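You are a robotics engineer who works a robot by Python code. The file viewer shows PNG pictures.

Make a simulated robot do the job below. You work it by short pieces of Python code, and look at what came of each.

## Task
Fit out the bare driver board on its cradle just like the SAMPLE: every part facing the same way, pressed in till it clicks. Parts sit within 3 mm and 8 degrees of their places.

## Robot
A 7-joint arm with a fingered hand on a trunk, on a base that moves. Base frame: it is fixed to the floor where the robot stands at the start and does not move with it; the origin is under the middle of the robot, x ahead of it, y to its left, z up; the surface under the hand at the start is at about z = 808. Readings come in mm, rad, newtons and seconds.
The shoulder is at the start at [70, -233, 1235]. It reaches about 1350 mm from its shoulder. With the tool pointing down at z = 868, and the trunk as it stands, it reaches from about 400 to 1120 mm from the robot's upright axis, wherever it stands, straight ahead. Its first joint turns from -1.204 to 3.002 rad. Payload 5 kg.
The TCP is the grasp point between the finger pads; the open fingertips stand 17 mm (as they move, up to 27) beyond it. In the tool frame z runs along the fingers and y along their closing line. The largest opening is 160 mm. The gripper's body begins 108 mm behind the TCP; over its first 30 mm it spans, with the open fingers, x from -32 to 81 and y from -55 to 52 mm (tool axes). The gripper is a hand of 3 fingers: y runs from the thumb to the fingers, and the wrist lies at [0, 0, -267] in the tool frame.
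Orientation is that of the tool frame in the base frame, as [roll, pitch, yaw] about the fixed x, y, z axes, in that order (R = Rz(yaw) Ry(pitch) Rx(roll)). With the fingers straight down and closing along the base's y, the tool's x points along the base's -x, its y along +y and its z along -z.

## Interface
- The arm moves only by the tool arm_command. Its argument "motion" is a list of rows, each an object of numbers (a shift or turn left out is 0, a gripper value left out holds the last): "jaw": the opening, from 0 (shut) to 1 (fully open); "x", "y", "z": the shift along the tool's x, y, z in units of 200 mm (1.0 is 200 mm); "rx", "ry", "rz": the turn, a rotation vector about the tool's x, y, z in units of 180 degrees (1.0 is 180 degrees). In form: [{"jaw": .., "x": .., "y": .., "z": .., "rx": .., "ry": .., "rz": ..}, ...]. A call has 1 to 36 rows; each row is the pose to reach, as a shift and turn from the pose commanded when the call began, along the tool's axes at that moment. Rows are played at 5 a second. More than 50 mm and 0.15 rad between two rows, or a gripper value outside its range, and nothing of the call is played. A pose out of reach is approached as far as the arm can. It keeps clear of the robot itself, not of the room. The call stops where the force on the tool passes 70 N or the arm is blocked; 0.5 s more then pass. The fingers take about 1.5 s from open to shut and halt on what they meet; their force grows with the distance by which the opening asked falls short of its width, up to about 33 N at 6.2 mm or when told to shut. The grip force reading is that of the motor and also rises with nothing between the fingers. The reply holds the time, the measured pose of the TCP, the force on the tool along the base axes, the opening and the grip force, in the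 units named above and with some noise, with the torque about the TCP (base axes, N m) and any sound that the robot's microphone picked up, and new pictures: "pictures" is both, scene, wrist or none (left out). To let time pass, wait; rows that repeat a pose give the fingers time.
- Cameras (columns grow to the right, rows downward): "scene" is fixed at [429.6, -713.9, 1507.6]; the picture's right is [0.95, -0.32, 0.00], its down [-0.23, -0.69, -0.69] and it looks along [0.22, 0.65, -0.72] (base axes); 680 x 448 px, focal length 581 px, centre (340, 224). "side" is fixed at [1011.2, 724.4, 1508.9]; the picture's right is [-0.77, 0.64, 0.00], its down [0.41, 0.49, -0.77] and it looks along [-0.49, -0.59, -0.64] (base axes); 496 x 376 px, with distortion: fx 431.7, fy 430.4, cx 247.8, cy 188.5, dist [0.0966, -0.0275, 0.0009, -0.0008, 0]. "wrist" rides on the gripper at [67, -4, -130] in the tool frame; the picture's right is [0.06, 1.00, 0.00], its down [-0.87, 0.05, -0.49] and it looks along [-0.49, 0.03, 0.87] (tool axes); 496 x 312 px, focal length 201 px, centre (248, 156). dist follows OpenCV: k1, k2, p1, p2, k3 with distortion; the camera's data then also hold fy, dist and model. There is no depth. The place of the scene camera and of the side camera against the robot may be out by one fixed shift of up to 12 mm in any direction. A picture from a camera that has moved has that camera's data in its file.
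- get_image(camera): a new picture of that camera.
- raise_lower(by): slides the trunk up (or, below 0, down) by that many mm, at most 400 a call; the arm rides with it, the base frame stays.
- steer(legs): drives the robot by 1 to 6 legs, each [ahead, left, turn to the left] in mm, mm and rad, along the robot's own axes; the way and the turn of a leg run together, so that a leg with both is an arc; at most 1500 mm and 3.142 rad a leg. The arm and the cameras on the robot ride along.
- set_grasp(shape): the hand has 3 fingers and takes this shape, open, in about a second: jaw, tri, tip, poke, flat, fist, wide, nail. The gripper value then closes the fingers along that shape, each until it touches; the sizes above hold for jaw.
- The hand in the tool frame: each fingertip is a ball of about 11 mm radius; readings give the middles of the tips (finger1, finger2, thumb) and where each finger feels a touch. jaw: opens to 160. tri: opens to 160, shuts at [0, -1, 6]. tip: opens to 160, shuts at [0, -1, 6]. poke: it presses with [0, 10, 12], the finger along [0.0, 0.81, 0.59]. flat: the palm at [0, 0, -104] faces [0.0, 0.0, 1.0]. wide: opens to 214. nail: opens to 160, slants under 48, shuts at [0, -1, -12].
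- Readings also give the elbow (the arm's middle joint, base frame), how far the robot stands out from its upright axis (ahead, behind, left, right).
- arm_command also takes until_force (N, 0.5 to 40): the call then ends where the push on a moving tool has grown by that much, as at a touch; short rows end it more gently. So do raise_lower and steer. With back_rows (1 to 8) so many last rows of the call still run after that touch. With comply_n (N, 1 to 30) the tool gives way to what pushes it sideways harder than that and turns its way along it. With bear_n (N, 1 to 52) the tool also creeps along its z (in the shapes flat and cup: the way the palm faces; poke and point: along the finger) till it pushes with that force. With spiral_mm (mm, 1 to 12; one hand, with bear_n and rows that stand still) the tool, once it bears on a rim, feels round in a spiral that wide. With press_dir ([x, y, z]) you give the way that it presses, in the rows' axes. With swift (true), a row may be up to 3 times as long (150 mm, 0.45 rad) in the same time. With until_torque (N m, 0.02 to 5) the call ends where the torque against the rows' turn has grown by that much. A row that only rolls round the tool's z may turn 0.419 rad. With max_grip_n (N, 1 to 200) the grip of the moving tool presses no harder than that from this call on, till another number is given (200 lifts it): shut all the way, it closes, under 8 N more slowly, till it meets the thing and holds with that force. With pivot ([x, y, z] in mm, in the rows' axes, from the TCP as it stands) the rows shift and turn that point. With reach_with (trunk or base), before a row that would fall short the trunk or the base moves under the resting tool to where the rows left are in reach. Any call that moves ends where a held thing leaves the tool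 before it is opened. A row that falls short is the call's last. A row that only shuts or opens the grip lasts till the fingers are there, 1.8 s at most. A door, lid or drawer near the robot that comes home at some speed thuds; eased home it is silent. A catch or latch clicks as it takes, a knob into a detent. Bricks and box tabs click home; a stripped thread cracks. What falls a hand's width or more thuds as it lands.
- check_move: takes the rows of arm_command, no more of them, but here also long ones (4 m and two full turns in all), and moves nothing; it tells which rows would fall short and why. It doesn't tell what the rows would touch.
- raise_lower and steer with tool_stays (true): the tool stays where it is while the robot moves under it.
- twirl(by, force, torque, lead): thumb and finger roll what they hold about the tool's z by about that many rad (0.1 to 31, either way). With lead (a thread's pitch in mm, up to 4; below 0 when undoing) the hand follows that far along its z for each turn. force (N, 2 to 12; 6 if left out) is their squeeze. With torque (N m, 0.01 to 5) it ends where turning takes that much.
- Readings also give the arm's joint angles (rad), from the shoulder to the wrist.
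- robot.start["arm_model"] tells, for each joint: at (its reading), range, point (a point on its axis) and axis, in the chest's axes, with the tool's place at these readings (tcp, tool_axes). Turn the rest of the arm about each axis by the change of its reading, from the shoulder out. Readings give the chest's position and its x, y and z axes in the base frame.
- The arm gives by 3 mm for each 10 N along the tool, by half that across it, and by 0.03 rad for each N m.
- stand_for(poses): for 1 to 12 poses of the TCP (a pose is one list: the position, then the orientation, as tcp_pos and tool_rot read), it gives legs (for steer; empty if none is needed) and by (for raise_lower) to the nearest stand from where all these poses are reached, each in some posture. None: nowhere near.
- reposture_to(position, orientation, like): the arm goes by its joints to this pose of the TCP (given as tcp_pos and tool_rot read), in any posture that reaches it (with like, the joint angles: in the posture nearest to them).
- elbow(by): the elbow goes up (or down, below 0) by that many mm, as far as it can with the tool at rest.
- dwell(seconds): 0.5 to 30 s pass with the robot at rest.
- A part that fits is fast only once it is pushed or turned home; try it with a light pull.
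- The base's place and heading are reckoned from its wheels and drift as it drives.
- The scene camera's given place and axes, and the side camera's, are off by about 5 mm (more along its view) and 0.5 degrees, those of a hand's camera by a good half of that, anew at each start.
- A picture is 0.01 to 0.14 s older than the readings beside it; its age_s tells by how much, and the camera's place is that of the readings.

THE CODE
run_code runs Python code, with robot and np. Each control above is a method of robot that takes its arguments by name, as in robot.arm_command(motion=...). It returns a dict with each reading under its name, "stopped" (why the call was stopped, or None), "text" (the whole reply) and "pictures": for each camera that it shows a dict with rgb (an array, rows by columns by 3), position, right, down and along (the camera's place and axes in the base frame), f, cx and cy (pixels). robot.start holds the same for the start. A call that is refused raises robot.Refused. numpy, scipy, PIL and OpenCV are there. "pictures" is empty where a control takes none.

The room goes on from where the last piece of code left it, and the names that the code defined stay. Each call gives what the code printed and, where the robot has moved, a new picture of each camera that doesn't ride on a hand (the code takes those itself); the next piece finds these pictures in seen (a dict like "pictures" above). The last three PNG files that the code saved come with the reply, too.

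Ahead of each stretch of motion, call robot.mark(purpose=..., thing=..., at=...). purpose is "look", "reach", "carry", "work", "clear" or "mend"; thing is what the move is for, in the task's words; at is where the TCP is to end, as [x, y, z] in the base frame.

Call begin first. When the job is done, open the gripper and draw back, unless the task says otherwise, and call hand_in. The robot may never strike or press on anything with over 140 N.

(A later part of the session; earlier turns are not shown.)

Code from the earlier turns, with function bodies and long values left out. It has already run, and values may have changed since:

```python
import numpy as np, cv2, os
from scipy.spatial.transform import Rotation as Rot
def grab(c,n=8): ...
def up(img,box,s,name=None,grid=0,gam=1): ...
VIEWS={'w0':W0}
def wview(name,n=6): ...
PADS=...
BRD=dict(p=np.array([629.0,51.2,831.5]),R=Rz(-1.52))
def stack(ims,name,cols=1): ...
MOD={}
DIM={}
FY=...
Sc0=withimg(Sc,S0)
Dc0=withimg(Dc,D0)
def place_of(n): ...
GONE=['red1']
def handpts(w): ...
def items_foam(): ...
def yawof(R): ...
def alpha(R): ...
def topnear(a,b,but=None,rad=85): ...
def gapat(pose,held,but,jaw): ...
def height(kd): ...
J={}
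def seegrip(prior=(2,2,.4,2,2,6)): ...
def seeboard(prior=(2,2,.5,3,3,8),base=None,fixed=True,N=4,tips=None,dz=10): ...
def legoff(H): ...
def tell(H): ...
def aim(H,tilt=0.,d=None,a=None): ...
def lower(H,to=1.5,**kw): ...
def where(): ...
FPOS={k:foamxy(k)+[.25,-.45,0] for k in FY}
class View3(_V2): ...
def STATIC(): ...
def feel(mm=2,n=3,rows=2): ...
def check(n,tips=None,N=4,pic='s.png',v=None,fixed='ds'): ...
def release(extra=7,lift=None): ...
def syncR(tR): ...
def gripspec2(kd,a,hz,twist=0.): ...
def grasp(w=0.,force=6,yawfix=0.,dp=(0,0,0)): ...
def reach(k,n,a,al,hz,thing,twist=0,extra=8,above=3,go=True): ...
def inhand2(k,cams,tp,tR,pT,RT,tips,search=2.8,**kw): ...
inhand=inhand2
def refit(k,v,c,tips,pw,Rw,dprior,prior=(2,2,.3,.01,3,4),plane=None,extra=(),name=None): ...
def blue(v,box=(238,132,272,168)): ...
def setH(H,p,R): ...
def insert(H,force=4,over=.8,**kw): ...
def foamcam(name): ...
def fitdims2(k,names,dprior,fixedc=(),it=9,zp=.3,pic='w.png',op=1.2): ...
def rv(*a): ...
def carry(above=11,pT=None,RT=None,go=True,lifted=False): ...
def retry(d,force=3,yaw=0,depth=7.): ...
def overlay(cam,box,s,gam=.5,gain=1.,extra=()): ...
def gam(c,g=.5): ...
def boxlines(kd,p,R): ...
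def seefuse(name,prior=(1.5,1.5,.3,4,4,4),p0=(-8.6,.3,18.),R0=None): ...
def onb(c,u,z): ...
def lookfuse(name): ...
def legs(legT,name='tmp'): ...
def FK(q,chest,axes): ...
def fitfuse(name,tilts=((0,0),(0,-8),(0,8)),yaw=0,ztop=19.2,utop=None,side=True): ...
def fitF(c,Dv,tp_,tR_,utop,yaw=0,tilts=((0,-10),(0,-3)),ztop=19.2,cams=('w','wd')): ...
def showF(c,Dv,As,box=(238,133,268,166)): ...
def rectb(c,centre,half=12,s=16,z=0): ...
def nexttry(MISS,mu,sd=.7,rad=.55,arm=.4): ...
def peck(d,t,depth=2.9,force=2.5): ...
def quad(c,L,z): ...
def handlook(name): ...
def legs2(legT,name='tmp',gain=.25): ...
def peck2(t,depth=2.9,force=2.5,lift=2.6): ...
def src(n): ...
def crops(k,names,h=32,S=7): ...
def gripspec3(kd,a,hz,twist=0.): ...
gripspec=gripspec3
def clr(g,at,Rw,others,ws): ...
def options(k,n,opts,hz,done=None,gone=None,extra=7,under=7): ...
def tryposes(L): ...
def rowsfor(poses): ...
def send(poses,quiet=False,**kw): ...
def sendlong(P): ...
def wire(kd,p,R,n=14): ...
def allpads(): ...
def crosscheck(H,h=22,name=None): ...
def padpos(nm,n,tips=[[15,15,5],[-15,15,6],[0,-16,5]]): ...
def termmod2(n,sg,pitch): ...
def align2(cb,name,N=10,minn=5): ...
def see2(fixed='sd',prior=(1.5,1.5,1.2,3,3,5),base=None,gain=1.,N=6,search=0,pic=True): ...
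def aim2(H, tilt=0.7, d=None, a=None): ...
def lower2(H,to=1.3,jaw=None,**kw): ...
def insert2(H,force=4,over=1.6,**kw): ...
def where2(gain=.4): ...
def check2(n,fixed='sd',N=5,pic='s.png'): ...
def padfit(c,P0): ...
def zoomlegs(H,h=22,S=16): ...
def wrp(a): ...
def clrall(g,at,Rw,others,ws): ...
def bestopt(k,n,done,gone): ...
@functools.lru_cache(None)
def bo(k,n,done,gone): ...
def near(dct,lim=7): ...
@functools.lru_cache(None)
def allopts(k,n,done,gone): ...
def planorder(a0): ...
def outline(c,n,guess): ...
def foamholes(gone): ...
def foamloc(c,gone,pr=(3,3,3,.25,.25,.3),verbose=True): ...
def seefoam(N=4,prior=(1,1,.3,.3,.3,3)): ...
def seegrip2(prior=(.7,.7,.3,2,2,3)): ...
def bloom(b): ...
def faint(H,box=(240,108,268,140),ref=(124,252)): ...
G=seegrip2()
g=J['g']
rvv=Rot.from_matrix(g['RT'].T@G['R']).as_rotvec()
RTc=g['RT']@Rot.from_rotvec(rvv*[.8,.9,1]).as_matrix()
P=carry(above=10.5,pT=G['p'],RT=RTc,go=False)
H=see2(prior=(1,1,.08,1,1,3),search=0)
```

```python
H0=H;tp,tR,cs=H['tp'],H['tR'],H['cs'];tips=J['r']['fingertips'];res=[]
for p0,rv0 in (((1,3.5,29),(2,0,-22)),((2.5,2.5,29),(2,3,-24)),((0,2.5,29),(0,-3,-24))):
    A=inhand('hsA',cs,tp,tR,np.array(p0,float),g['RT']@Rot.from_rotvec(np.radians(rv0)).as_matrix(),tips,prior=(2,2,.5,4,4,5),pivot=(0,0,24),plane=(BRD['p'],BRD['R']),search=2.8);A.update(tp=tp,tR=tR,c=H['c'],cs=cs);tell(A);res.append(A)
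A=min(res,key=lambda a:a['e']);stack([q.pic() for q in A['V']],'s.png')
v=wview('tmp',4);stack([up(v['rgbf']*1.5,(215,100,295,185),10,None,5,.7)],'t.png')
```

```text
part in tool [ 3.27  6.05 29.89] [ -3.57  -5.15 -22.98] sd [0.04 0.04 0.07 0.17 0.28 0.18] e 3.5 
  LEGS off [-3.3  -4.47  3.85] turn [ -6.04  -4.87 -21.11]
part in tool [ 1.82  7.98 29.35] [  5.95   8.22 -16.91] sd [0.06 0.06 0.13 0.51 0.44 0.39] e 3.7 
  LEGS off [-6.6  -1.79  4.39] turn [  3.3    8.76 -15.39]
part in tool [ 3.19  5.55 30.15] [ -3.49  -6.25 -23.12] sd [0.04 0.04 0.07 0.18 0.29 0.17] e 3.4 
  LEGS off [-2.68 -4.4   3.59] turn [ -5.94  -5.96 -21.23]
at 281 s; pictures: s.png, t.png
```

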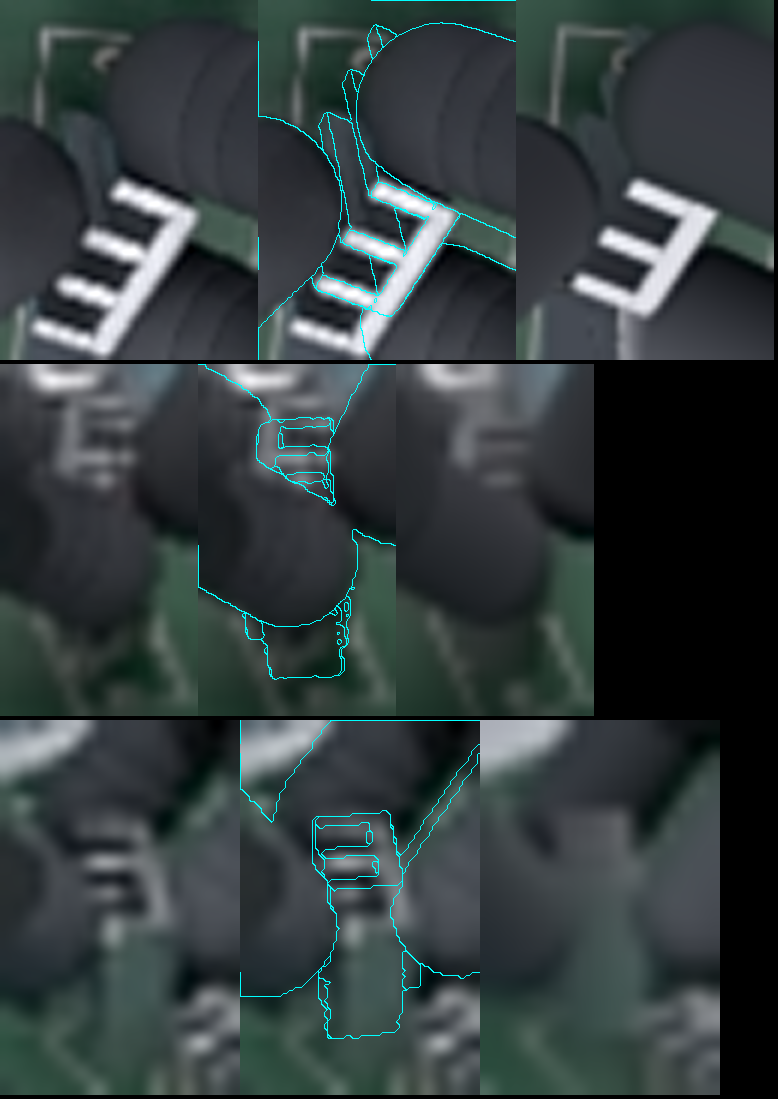

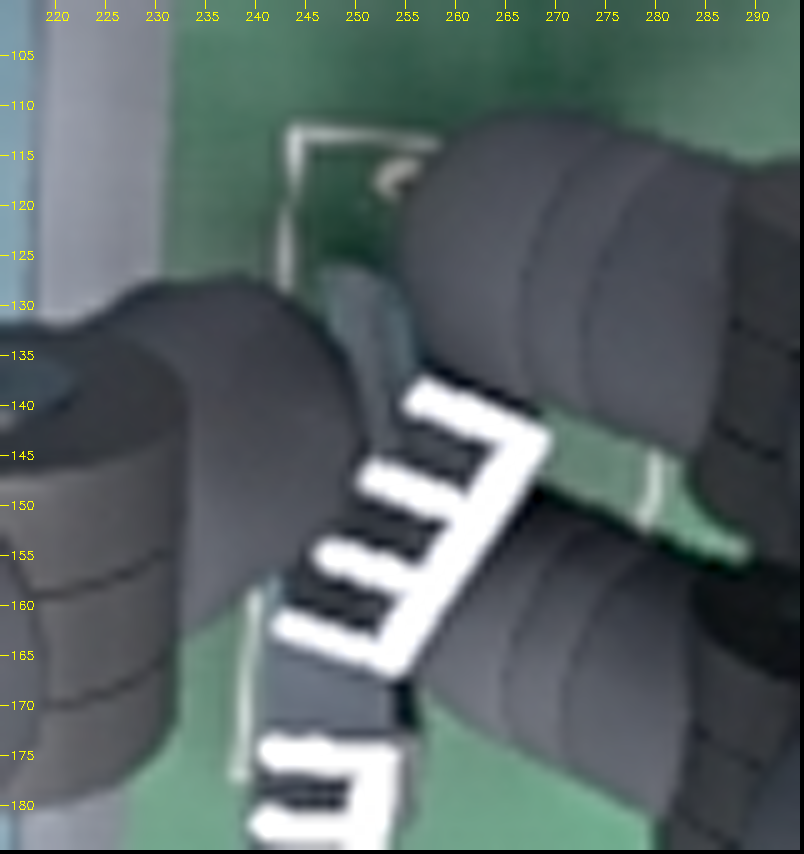

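```python
res=[]
for p0,rv0 in (((-4,3,29),(2,0,-24)),((-5,2.5,29),(-2,3,-24)),((-3,2.5,29),(0,-3,-24))):
    A=inhand('hsA',cs,tp,tR,np.array(p0,float),g['RT']@Rot.from_rotvec(np.radians(rv0)).as_matrix(),tips,prior=(2,2,.5,4,4,5),pivot=(0,0,24),plane=(BRD['p'],BRD['R']),search=2.1);A.update(tp=tp,tR=tR,c=H['c'],cs=cs);tell(A);res.append(A)
A=min(res,key=lambda a:a['e']);stack([q.pic() for q in A['V']],'s.png')
```

```text
part in tool [-2.83  2.08 30.2 ] [ -4.14  -7.53 -23.1 ] sd [0.04 0.04 0.07 0.12 0.23 0.11] e 3.2 
  LEGS off [0.73 1.61 3.26] turn [ -6.57  -7.26 -21.18]
part in tool [-3.22  3.62 28.97] [ -2.62  -0.34 -23.92] sd [0.04 0.04 0.06 0.18 0.28 0.22] e 3.9 
  LEGS off [-1.57  2.32  4.43] turn [ -5.17  -0.06 -22.16]
part in tool [-2.49  2.4  29.73] [ -4.38  -6.85 -23.05] sd [0.03 0.04 0.06 0.12 0.22 0.11] e 3.2 
  LEGS off [0.34 1.27 3.75] turn [ -6.83  -6.58 -21.15]
at 281 s; pictures: s.png
```

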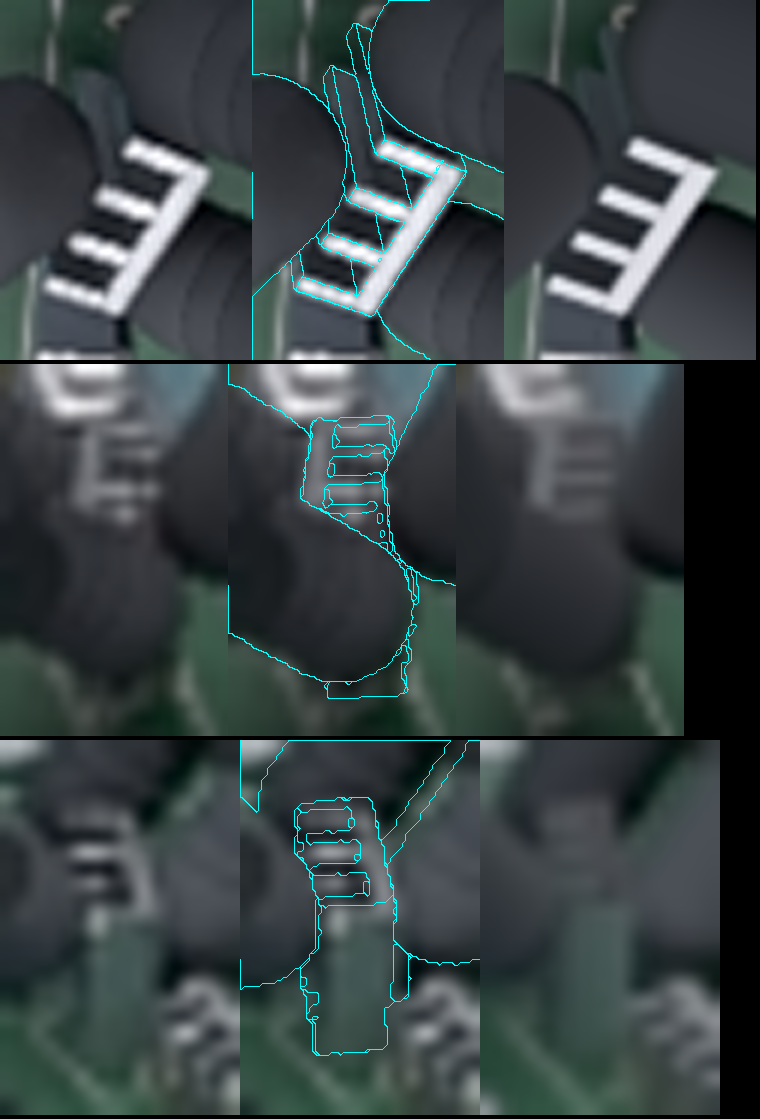

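```python
A['lag']=H0['lag'];J['H']=H=A
p,R,h=aim2(H,tilt=.95);print(p,h,alpha(R),R[:,2])
Rw=R@H['R'];pw=p+R@H['p'];print(BRD['R'].T@(pw-place_of('hsA')),np.degrees(Rot.from_matrix(BRD['R'].T@Rw).as_rotvec()))
print([ (BRD['R'].T@(pw+Rw@[x,y,-6.5]-place_of('hsA')-BRD['R']@[x,y,0])).round(1) for x,y in PADS['hs']])
for dz in (0,-h,-h-6.5):
    for w in (3,10,14):
        Q=handpts(w);Q=Q[0] if isinstance(Q,tuple) else Q
        print(dz,w,gapat((p+[0,0,dz],R,w/160),None,None,w/160))
```

```text
[678.41  -7.   870.75] 3.7471863977882545 -23.102859037517305 [-0.13  0.05 -0.99]
[-0.23 -0.1  10.28] [-0.45 -0.04  0.33]
[array([-0.2, -0.1,  3.9]), array([-0.3, -0.1,  3.7]), array([-0.2, -0.2,  3.8])]
0 3 14.7
0 10 16.8
0 14 17.0
-3.7471863977882545 3 14.3
-3.7471863977882545 10 16.8
-3.7471863977882545 14 16.9
-10.247186397788255 3 14.3
-10.247186397788255 10 16.8
-10.247186397788255 14 16.9
at 281 s; pictures: none, as the robot has not moved
```

```python
robot.mark(purpose='mend',thing='heatsink',at=[float(x) for x in p-[0,0,h-2.2]])
lower2(H,to=2.2,tilt=.95);H1=H;H=see2(gain=.6,prior=(1,1,.4,2,2,3));zoomlegs(H,h=30,S=12)
```

```text
t 282.4 tcp [678.9, -9.1, 870.1] err [ 0.49 -2.1   0.9 ] rot err deg [ 0.1  -0.35 -0.05] F [-0.7, 0.6, 0.1] T [-0.02, 0.02, -0.02] w 3.6 ff 6.5 stop None
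   | touch: [[5.3, 6.6, 6.1], [-12.0, 6.1, 7.5], [-5.7, -4.4, 6.4]]
   | joints allow a turn about the tool's z of: [3.491, -2.618]
[[14.8, 11.1, 5.4], [-15.2, 13.8, 5.8], [-0.2, -12.3, 5.0]]
5 0.03 0.12] n 6067 ncc 0.92 tool [678.28  -8.09 868.51] err [-0.13 -1.09 -0.69]
scene aligned by [0.02 0.43 0.46] 8; side aligned by [-0.03  0.48 -0.51] 5; 
part in tool [-3.09  1.97 29.71] [ -3.66  -7.06 -23.86] sd [0.04 0.04 0.05 0.11 0.2  0.1 ] e 3.0 
  LEGS off [ 0.04 -0.34  1.54] turn [ 0.36 -0.38 -0.74]
at 282 s; pictures: scene, side, s.png, t.png
```

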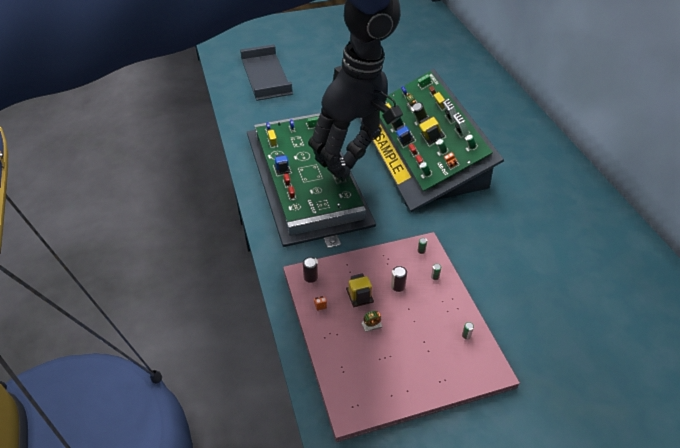

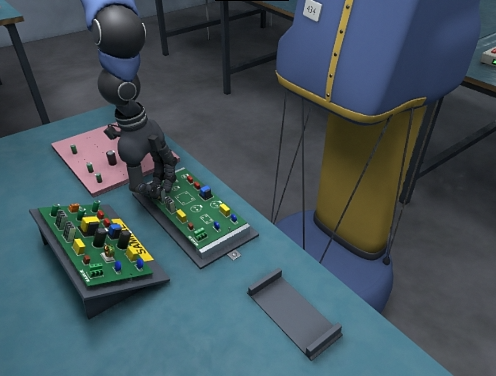

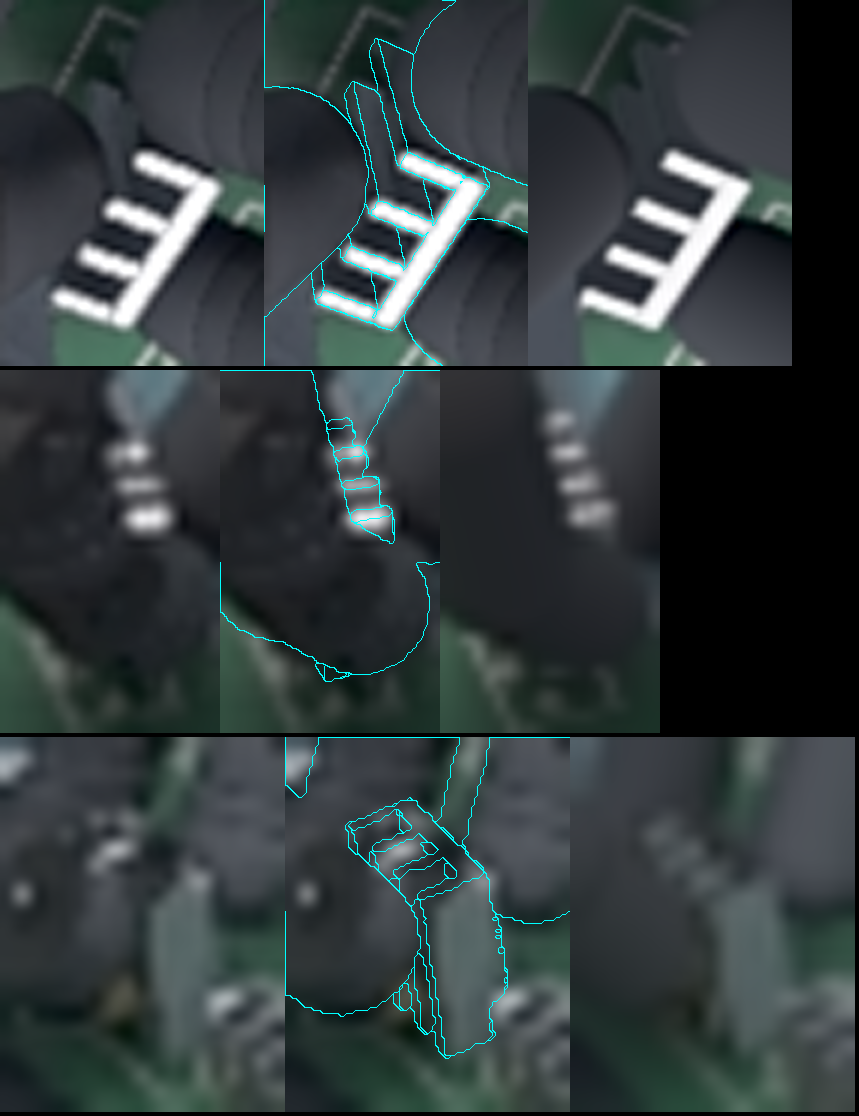

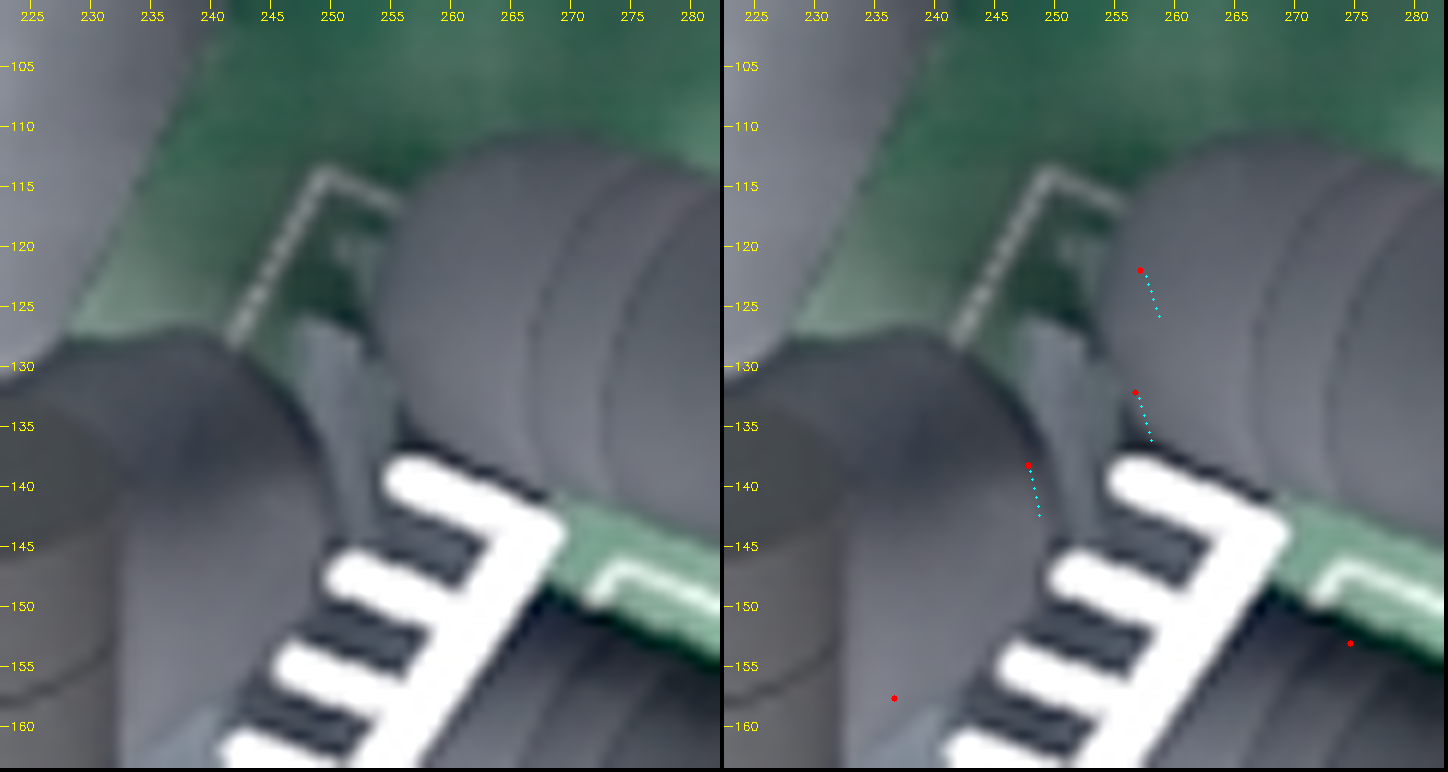

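```python
r=insert2(H,force=4,tilt=0,over=1.4); s=where2()
```

```text
t 284.7 tcp [680.5, -8.5, 861.6] err [ 2.2  -0.84  2.53] rot err deg [ 0.17 -0.2  -0.43] F [0.6, -1.2, 2.0] T [0.02, 0.05, -0.02] w 3.6 ff 7.5 stop stopped in row 8: the force on the tool changed by as much as was asked; the commanded pose now lies on the row's line, as far along as the tool got
   | touch: [[6.9, 7.1, 6.3], [-11.6, 7.3, 7.8], [-4.4, -3.7, 6.0]]
   | joints allow a turn about the tool's z of: [3.491, -2.618]
   | heard: snap
   | stopped in row 8: the force on the tool changed by as much as was asked; the commanded pose now lies on the row's line, as far along as the tool got
[[14.8, 11.1, 5.4], [-15.2, 13.8, 5.8], [-0.2, -12.3, 5.0]]
tool [679.16  -7.75 861.9 ] err [ 0.86 -0.09  2.82] seat off [ 0.82 -0.06  1.43] legs [ 0.86 -0.02 -5.07]
at 285 s; pictures: scene, side
```

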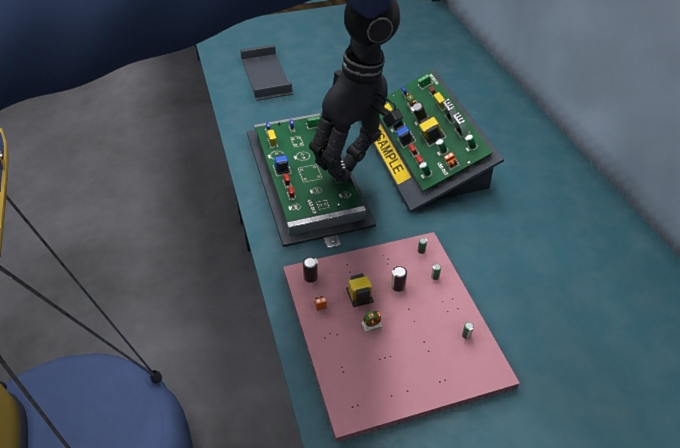

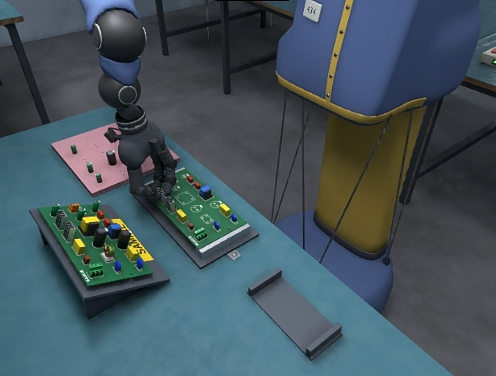

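```python
H2=see2(gain=.4,prior=(1,1,1.5,2,2,3));print(BRD['R'].T@(H2['pw']-place_of('hsA')))
```

```text
5 0.03 0.11] n 6213 ncc 0.91 tool [679.16  -7.75 861.9 ] err [ 0.52 -0.05  0.  ]
scene aligned by [0.23 0.25 0.34] 8; side aligned by [ 0.2   0.24 -0.36] 5; 
part in tool [-3.27  1.69 29.99] [ -3.2   -8.07 -24.19] sd [0.04 0.04 0.05 0.1  0.21 0.1 ] e 2.9 
  LEGS off [ 1.12  0.35 -5.36] turn [ 1.02 -1.23 -0.65]
[0.98 0.23 1.13]
at 285 s; pictures: s.png
```

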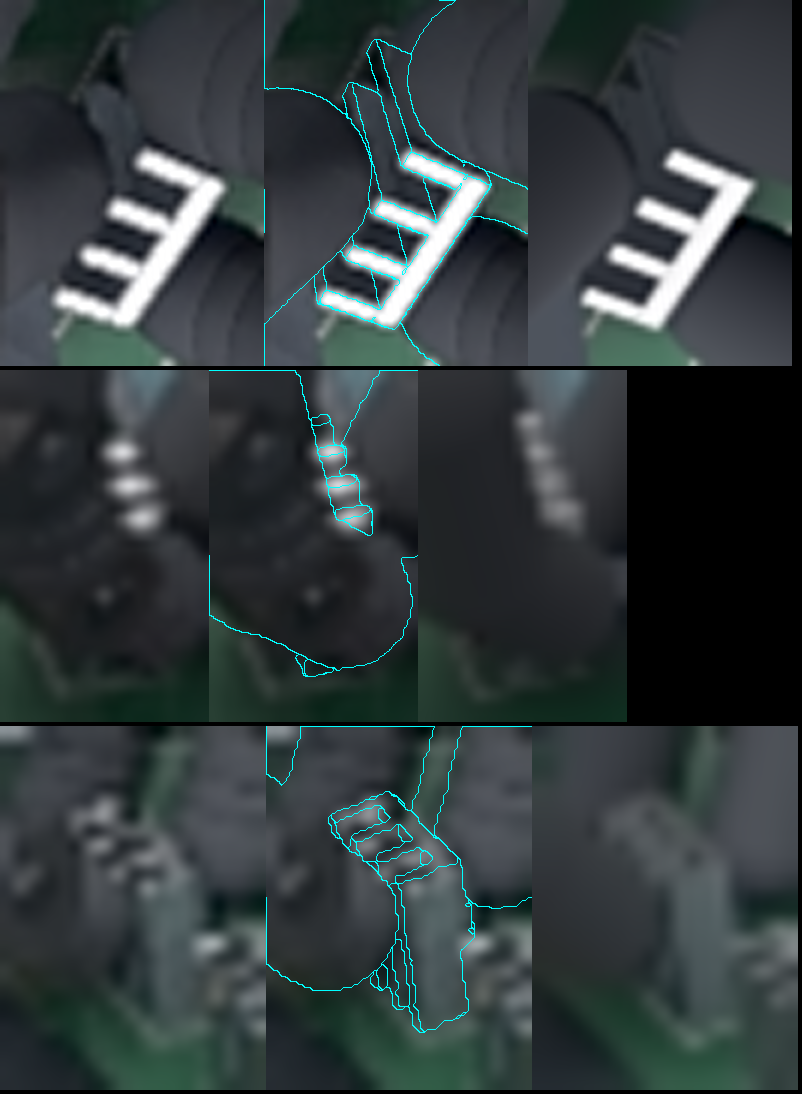

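```python
release(extra=5,lift=30); G=check2('hsA');G=check2('hsB',pic='t.png')
```

```text
t 286.8 tcp [678.3, -5.9, 892.4] err [-0.55  1.82  0.5 ] rot err deg [ 0.08 -0.29 -0.43] F [0.1, -0.3, -0.4] T [0.02, 0.0, 0.02] w 14.9 ff 0.0 stop None
   | joints allow a turn about the tool's z of: [3.491, -2.618]
scene aligned by [0.64 0.06 0.29] 8; side aligned by [ 0.62 -0.01 -0.31] 5; 
SEAT hsA [-0.15  1.    0.52] [ 1.98  0.43 -0.19] e 3.3
scene aligned by [0.64 0.06 0.29] 8; side aligned by [ 0.59 -0.   -0.3 ] 5; 
SEAT hsB [-0.18  0.02  0.31] [-0.23  0.55 -0.03] e 3.8
at 287 s; pictures: scene, side, s.png, t.png
```

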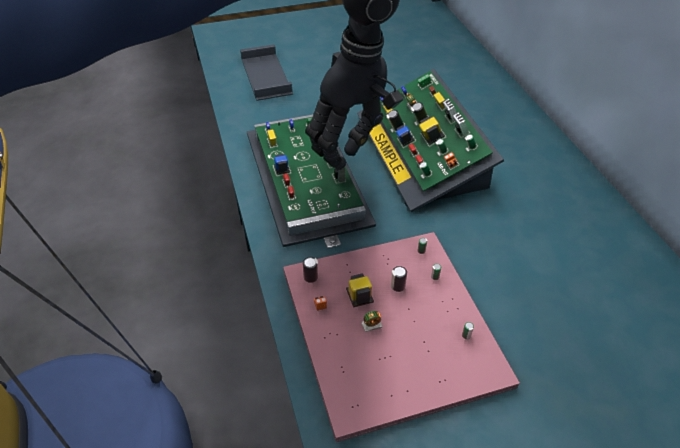

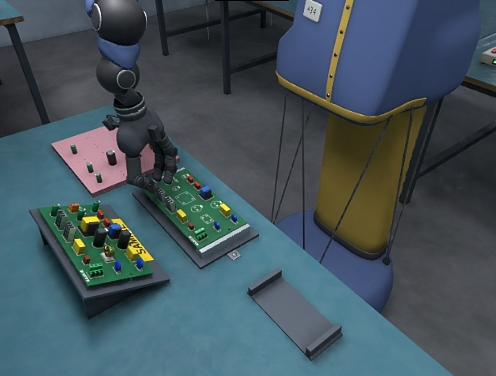

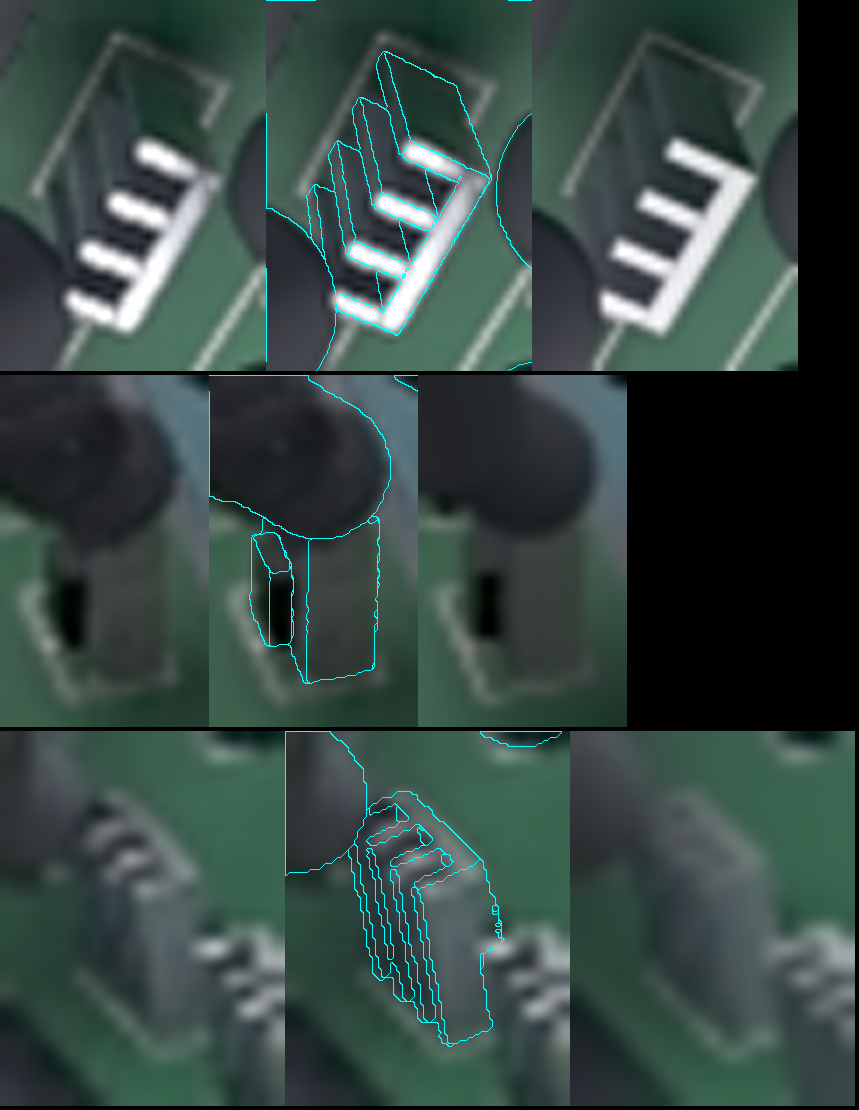

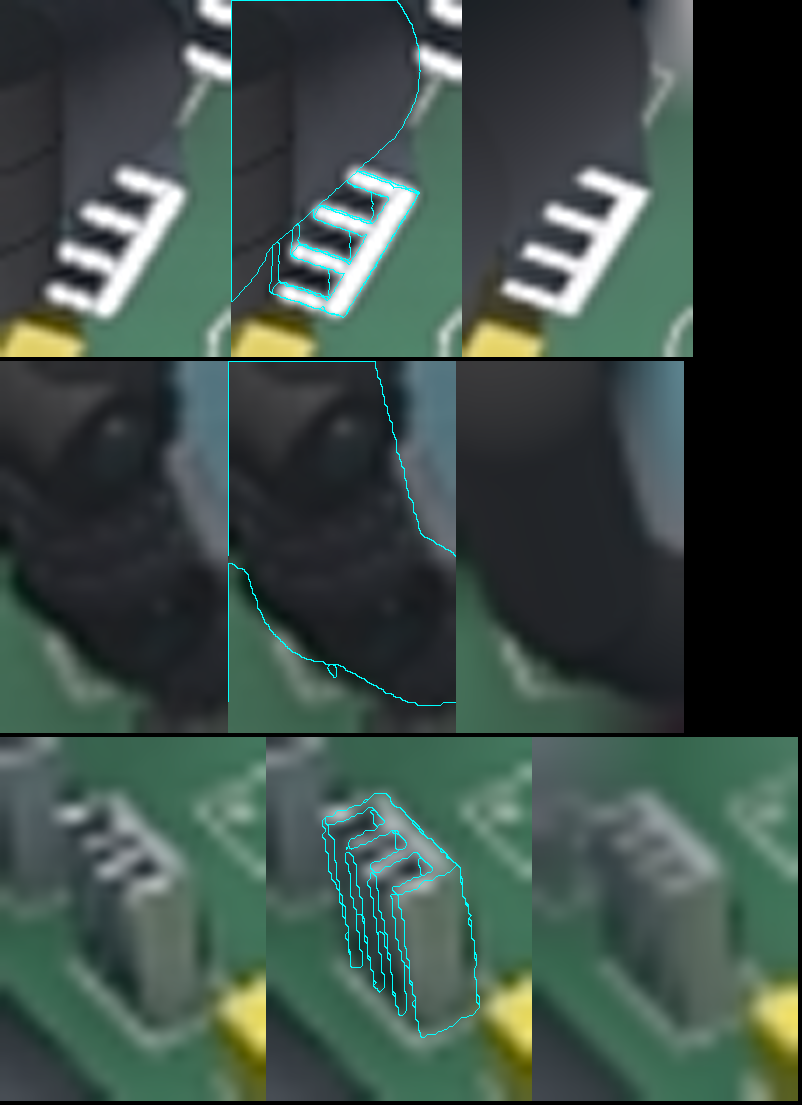

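```python
planorder(-23)
options('yelT','yelT',[(90,90,0),(-90,-90,0),(0,0,0),(90,-90,0),(-90,90,0)],30,extra=8)
options('yelT','yelT',[(90,90,0),(-90,-90,0),(0,0,0)],32,extra=8)
print({k:(np.round(DIM[k],1)) for k in DIM});print(PADS);print(FY);print({k:FPOS[k].round(1) for k in FPOS if k not in GONE})
print([n for n in (list(VS) if 'VS' in globals() else [])])
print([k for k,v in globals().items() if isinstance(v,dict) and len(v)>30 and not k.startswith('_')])
```

```text
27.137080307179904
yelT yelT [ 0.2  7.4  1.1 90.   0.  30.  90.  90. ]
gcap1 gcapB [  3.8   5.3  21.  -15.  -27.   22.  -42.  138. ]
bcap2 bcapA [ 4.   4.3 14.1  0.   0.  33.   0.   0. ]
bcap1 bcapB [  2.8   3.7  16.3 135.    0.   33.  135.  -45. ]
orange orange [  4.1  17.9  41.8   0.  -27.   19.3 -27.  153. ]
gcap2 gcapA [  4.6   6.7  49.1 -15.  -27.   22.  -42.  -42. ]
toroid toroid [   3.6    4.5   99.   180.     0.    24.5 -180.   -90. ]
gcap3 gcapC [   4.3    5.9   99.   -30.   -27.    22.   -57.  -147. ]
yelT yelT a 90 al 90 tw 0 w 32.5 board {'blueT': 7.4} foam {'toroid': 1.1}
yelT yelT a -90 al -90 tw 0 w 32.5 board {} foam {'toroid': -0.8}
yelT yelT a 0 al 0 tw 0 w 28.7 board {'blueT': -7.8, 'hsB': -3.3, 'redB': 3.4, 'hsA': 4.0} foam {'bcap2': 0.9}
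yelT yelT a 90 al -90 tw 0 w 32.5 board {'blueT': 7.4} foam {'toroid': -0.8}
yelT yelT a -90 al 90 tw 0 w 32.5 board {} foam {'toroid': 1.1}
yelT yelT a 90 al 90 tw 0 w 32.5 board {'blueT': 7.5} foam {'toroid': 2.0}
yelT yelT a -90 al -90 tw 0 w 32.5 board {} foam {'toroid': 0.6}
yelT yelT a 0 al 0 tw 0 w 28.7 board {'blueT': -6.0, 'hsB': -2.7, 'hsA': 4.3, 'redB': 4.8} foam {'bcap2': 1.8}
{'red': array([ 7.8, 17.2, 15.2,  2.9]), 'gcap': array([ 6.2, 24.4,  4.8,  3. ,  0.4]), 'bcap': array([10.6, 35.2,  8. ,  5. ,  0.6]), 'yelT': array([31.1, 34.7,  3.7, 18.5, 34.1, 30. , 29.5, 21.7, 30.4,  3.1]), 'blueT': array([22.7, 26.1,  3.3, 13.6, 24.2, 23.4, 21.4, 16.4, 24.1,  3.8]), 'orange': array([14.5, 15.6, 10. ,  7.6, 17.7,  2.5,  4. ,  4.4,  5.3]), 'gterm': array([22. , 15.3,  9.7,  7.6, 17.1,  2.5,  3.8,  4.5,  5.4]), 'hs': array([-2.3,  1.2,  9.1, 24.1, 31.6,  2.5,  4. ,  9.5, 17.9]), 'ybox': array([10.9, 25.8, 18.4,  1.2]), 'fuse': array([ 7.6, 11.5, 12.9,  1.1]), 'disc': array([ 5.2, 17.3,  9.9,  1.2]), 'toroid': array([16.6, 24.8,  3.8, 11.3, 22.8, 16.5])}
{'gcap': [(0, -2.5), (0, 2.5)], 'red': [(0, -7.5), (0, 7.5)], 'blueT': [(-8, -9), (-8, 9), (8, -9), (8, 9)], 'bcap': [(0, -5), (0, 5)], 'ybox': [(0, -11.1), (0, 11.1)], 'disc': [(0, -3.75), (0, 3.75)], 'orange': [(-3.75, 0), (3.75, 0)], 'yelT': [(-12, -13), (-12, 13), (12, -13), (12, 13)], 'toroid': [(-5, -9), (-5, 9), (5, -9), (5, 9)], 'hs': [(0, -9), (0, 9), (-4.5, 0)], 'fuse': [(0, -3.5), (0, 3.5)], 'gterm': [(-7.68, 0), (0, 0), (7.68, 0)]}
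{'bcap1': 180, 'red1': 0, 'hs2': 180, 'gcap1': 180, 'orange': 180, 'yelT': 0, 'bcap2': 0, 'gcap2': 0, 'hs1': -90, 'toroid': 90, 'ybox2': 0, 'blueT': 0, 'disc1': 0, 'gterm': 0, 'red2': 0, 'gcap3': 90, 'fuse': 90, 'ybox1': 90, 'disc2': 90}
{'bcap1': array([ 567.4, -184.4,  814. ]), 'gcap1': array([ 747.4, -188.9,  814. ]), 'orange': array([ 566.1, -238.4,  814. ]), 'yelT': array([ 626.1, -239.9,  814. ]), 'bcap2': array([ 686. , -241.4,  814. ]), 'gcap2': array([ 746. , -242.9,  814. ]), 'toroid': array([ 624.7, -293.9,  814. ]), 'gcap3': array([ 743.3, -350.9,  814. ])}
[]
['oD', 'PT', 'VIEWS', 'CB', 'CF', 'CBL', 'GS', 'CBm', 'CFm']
at 287 s; pictures: none, as the robot has not moved
```

```python
print(list(VIEWS.keys()))
for q in MOD['yelT'](DIM['yelT']):print(q)
print(gripspec('yelT',90,31,0))
```

```text
['w0', 'w1', 'w2', 'w3', 'w4', 'w5', 'w6', 'w7', 'w8', 'w9', 'w10', 'w11', 'w12', 'w13', 'w14', 'w15', 'last', 'w16', 'red2_f', 'red2_g', 'redA_b23', 'redA_b24', 'redA_b26', 'redA_c', 'disc1_f', 'disc1_g', 'discB_b30', 'discB_b31', 'discB_c', 'disc2_f', 'disc2_g', 'discA_b36', 'discA_c', 'fuse_f', 'fuse_g', 'fuse_l', 'fuse_b43', 'fuse_b44', 'fuse_x', 'fuse_y', 'fuse_z', 'fuse_z2', 'fuse_z3', 'fuse_w', 'fuse_w2', 'fuse_v', 'tmp', 'fuse_u', 'fuse_t', 'fuse_s', 'fuse_r', 'fuse_q', 'fuse_p', 'fuse_o', 'fuse_n', 'fuse_m', 'fuse_k', 'fuse_j', 'fuse_i', 'fuse_h', 'fuse_g2', 'fuse_f2', 'fuse_e', 'fuse_d', 'fuse_c', 'gterm_f', 'gterm_g', 'gterm_b83', 'gterm_b1', 'gterm_b84', 'gterm_c', 'ybox1_f', 'ybox1_g', 'yboxB_b89', 'yboxB_b90', 'yboxB_c', 'ybox2_f', 'ybox2_g', 'yboxA_b95', 'yboxA_b96', 'yboxA_c', 'blueT_f', 'blueT_g', 'blueT_b101', 'blueT_b102', 'blueT_c', 'hs1_f', 'hs1_g', 'hsB_b107', 'hsB_b108', 'hsB_c', 'hs2_f', 'hs2_g', 'hsA_b113', 'hsA_b114', 'hsA_b115', 'hsA_c']
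{'N': array([[-0.58, -0.58, -0.58],
       [-0.71, -0.71,  0.  ],
       [-0.58, -0.58,  0.58],
       [-0.71,  0.  , -0.71],
       [-1.  ,  0.  ,  0.  ],
       [-0.71,  0.  ,  0.71],
       [-0.58,  0.58, -0.58],
       [-0.71,  0.71,  0.  ],
       [-0.58,  0.58,  0.58],
       [ 0.  , -0.71, -0.71],
       [ 0.  , -1.  ,  0.  ],
       [ 0.  , -0.71,  0.71],
       [ 0.  ,  0.  , -1.  ],
       [ 0.  ,  0.  ,  1.  ],
       [ 0.  ,  0.71, -0.71],
       [ 0.  ,  1.  ,  0.  ],
       [ 0.  ,  0.71,  0.71],
       [ 0.58, -0.58, -0.58],
       [ 0.71, -0.71,  0.  ],
       [ 0.58, -0.58,  0.58],
       [ 0.71,  0.  , -0.71],
       [ 1.  ,  0.  ,  0.  ],
       [ 0.71,  0.  ,  0.71],
       [ 0.58,  0.58, -0.58],
       [ 0.71,  0.71,  0.  ],
       [ 0.58,  0.58,  0.58]]), 'D': array([18.7 , 23.1 , 20.86, 10.83, 15.55, 13.46, 18.7 , 23.1 , 20.86, 12.11, 17.36, 14.74,  0.  ,  3.73, 12.11, 17.36, 14.74, 18.7 , 23.1 , 20.86, 10.83, 15.55, 13.46, 18.7 , 23.1 , 20.86]), 'mat': 0, 'c': array([0.  , 0.  , 1.86]), 'h': array([15.55, 17.36,  1.86])}
{'N': array([[-0.58, -0.58, -0.58],
       [-0.71, -0.71,  0.  ],
       [-0.58, -0.58,  0.58],
       [-0.71,  0.  , -0.71],
       [-1.  ,  0.  ,  0.  ],
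       [-0.71,  0.  ,  0.71],
       [-0.58,  0.58, -0.58],
       [-0.71,  0.71,  0.  ],
       [-0.58,  0.58,  0.58],
       [ 0.  , -0.71, -0.71],
       [ 0.  , -1.  ,  0.  ],
       [ 0.  , -0.71,  0.71],
       [ 0.  ,  0.  , -1.  ],
       [ 0.  ,  0.  ,  1.  ],
       [ 0.  ,  0.71, -0.71],
       [ 0.  ,  1.  ,  0.  ],
       [ 0.  ,  0.71,  0.71],
       [ 0.58, -0.58, -0.58],
       [ 0.71, -0.71,  0.  ],
       [ 0.58, -0.58,  0.58],
       [ 0.71,  0.  , -0.71],
       [ 1.  ,  0.  ,  0.  ],
       [ 0.71,  0.  ,  0.71],
       [ 0.58,  0.58, -0.58],
       [ 0.71,  0.71,  0.  ],
       [ 0.58,  0.58,  0.58]]), 'D': array([12.68, 18.41, 32.14,  3.7 ,  9.26, 27.53, 12.68, 18.41, 32.14,  9.23, 17.07, 33.05, -3.73, 29.96,  9.23, 17.07, 33.05, 12.68, 18.41, 32.14,  3.7 ,  9.26, 27.53, 12.68, 18.41, 32.14]), 'mat': 1, 'c': array([ 0.  ,  0.  , 16.85]), 'h': array([ 9.26, 17.07, 13.12])}
{'N': array([[-0.58, -0.58, -0.58],
       [-0.71, -0.71,  0.  ],
       [-0.58, -0.58,  0.58],
       [-0.71,  0.  , -0.71],
       [-1.  ,  0.  ,  0.  ],
       [-0.71,  0.  ,  0.71],
       [-0.58,  0.58, -0.58],
       [-0.71,  0.71,  0.  ],
       [-0.58,  0.58,  0.58],
       [ 0.  , -0.71, -0.71],
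       [ 0.  , -1.  ,  0.  ],
       [ 0.  , -0.71,  0.71],
       [ 0.  ,  0.  , -1.  ],
       [ 0.  ,  0.  ,  1.  ],
       [ 0.  ,  0.71, -0.71],
       [ 0.  ,  1.  ,  0.  ],
       [ 0.  ,  0.71,  0.71],
       [ 0.58, -0.58, -0.58],
       [ 0.71, -0.71,  0.  ],
       [ 0.58, -0.58,  0.58],
       [ 0.71,  0.  , -0.71],
       [ 1.  ,  0.  ,  0.  ],
       [ 0.71,  0.  ,  0.71],
       [ 0.58,  0.58, -0.58],
       [ 0.71,  0.71,  0.  ],
       [ 0.58,  0.58,  0.58],
       [-0.92, -0.38,  0.  ],
       [-0.92,  0.38,  0.  ],
       [ 0.92, -0.38,  0.  ],
       [ 0.92,  0.38,  0.  ],
       [-0.92,  0.  , -0.38],
       [-0.92,  0.  ,  0.38],
       [ 0.92,  0.  , -0.38],
       [ 0.92,  0.  ,  0.38],
       [-0.38, -0.92,  0.  ],
       [ 0.38, -0.92,  0.  ],
       [-0.38,  0.92,  0.  ],
       [ 0.38,  0.92,  0.  ],
       [ 0.  , -0.92, -0.38],
       [ 0.  , -0.92,  0.38],
       [ 0.  ,  0.92, -0.38],
       [ 0.  ,  0.92,  0.38],
       [-0.38,  0.  , -0.92],
       [ 0.38,  0.  , -0.92],
       [-0.38,  0.  ,  0.92],
       [ 0.38,  0.  ,  0.92],
       [ 0.  , -0.38, -0.92],
       [ 0.  ,  0.38, -0.92],
       [ 0.  , -0.38,  0.92],
       [ 0.  ,  0.38,  0.92]]), 'D': array([10.34, 16.8 , 30.06,  6.51, 14.75, 30.65, 10.34, 16.8 , 30.06,  3.74, 10.83, 27.88, -3.73, 30.42,  3.74, 10.83, 27.88, 10.34, 16.8 , 30.06,  6.51, 14.75, 30.65, 10.34, 16.8 , 30.06, 16.82,
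       16.82, 16.82, 16.82, 11.25, 24.32, 11.25, 24.32, 14.7 , 14.7 , 14.7 , 14.7 ,  7.63, 20.7 ,  7.63, 20.7 ,  1.25,  1.25, 32.8 , 32.8 , -0.25, -0.25, 31.3 , 31.3 ]), 'mat': 2, 'c': array([ 0.  ,  0.  , 17.07]), 'h': array([14.75, 10.83, 13.35])}
{'RT': array([[-1., -0., -0.],
       [-0.,  1.,  0.],
       [ 0.,  0., -1.]]), 'pT': array([ 0.  ,  0.82, 31.  ]), 'w': np.float64(32.47999999999456), 'kd': 'yelT'}
at 287 s; pictures: none, as the robot has not moved
```

```python
ims=crops('yelT',['ybox1_f','ybox2_f','blueT_f','hs1_f','gterm_f','red2_f','disc1_f','disc2_f'],h=34,S=6);stack(ims,'s.png',4)
sc=grab('scene',16);sd=grab('side',16)
stack([up(sc*1.2,(375,65,505,200),7,None,10,.8),up(sd*1.2,(30,195,165,295),7,None,10,.8)],'t.png',2)
v=wview('tmp',6);stack([up(v['rgbf']*1.3,(0,0,496,312),3,None,50,.8)],'w.png')
```

```text
gterm_f out
Traceback (most recent call last):
  File "code204", line 4, in <module>
    stack([up(sc*1.2,(375,65,505,200),7,None,10,.8),up(sd*1.2,(30,195,165,295),7,None,10,.8)],'t.png',2)
              ~~^~~~
TypeError: unsupported operand type(s) for *: 'dict' and 'float'
at 287 s; pictures: s.png
```

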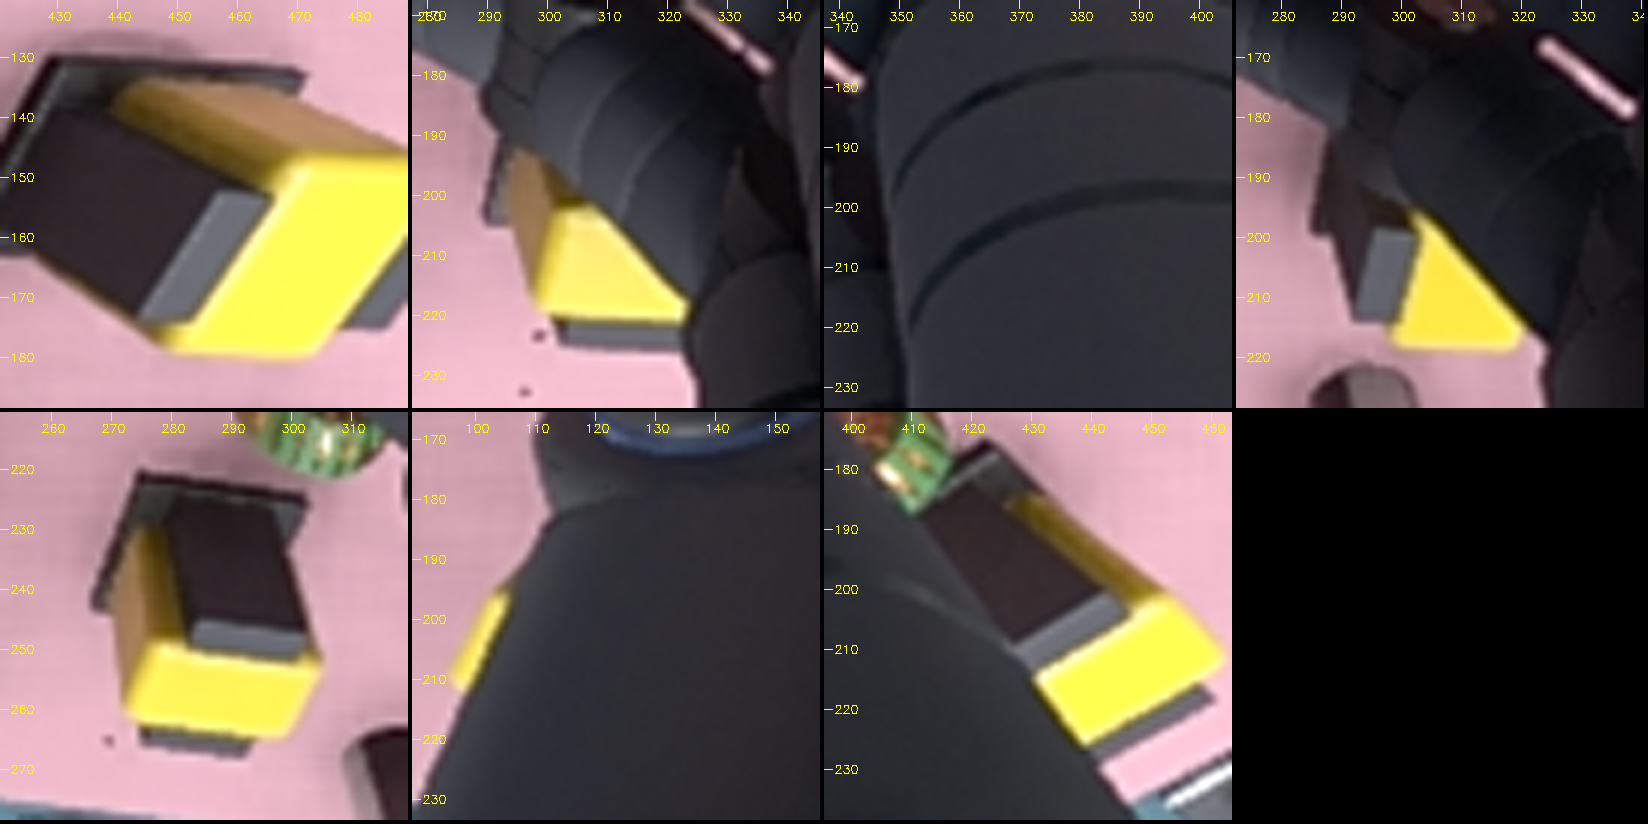

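```python
stack([up(sc['rgbf']*1.2,(375,65,505,200),7,None,10,.8),up(sd['rgbf']*1.2,(30,195,165,295),7,None,10,.8)],'t.png',2)
v=wview('tmp',6);stack([up(v['rgbf']*1.3,(0,0,496,312),3,None,50,.8)],'s.png')
d=fitdims2('yelT',['ybox1_f','red2_f','disc2_f'],[.7]*10,[Sc0,Dc0],pic='w.png')
```

```text
yelT d [ 0.69  0.55 -1.  ] yaw -0.2 dims [30.95 34.73  3.6  18.77 33.06 29.49 29.33 21.15 30.41  3.43] sd [0.05 0.07 0.06 0.05 0.05 0.04 0.04 0.04 0.04 0.05] off [-0.17  0.01  1.2  -0.4  -0.5  -1.07 -0.4  -0.51 -0.33 -2.08] e 3.3
at 287 s; pictures: t.png, s.png, w.png
```

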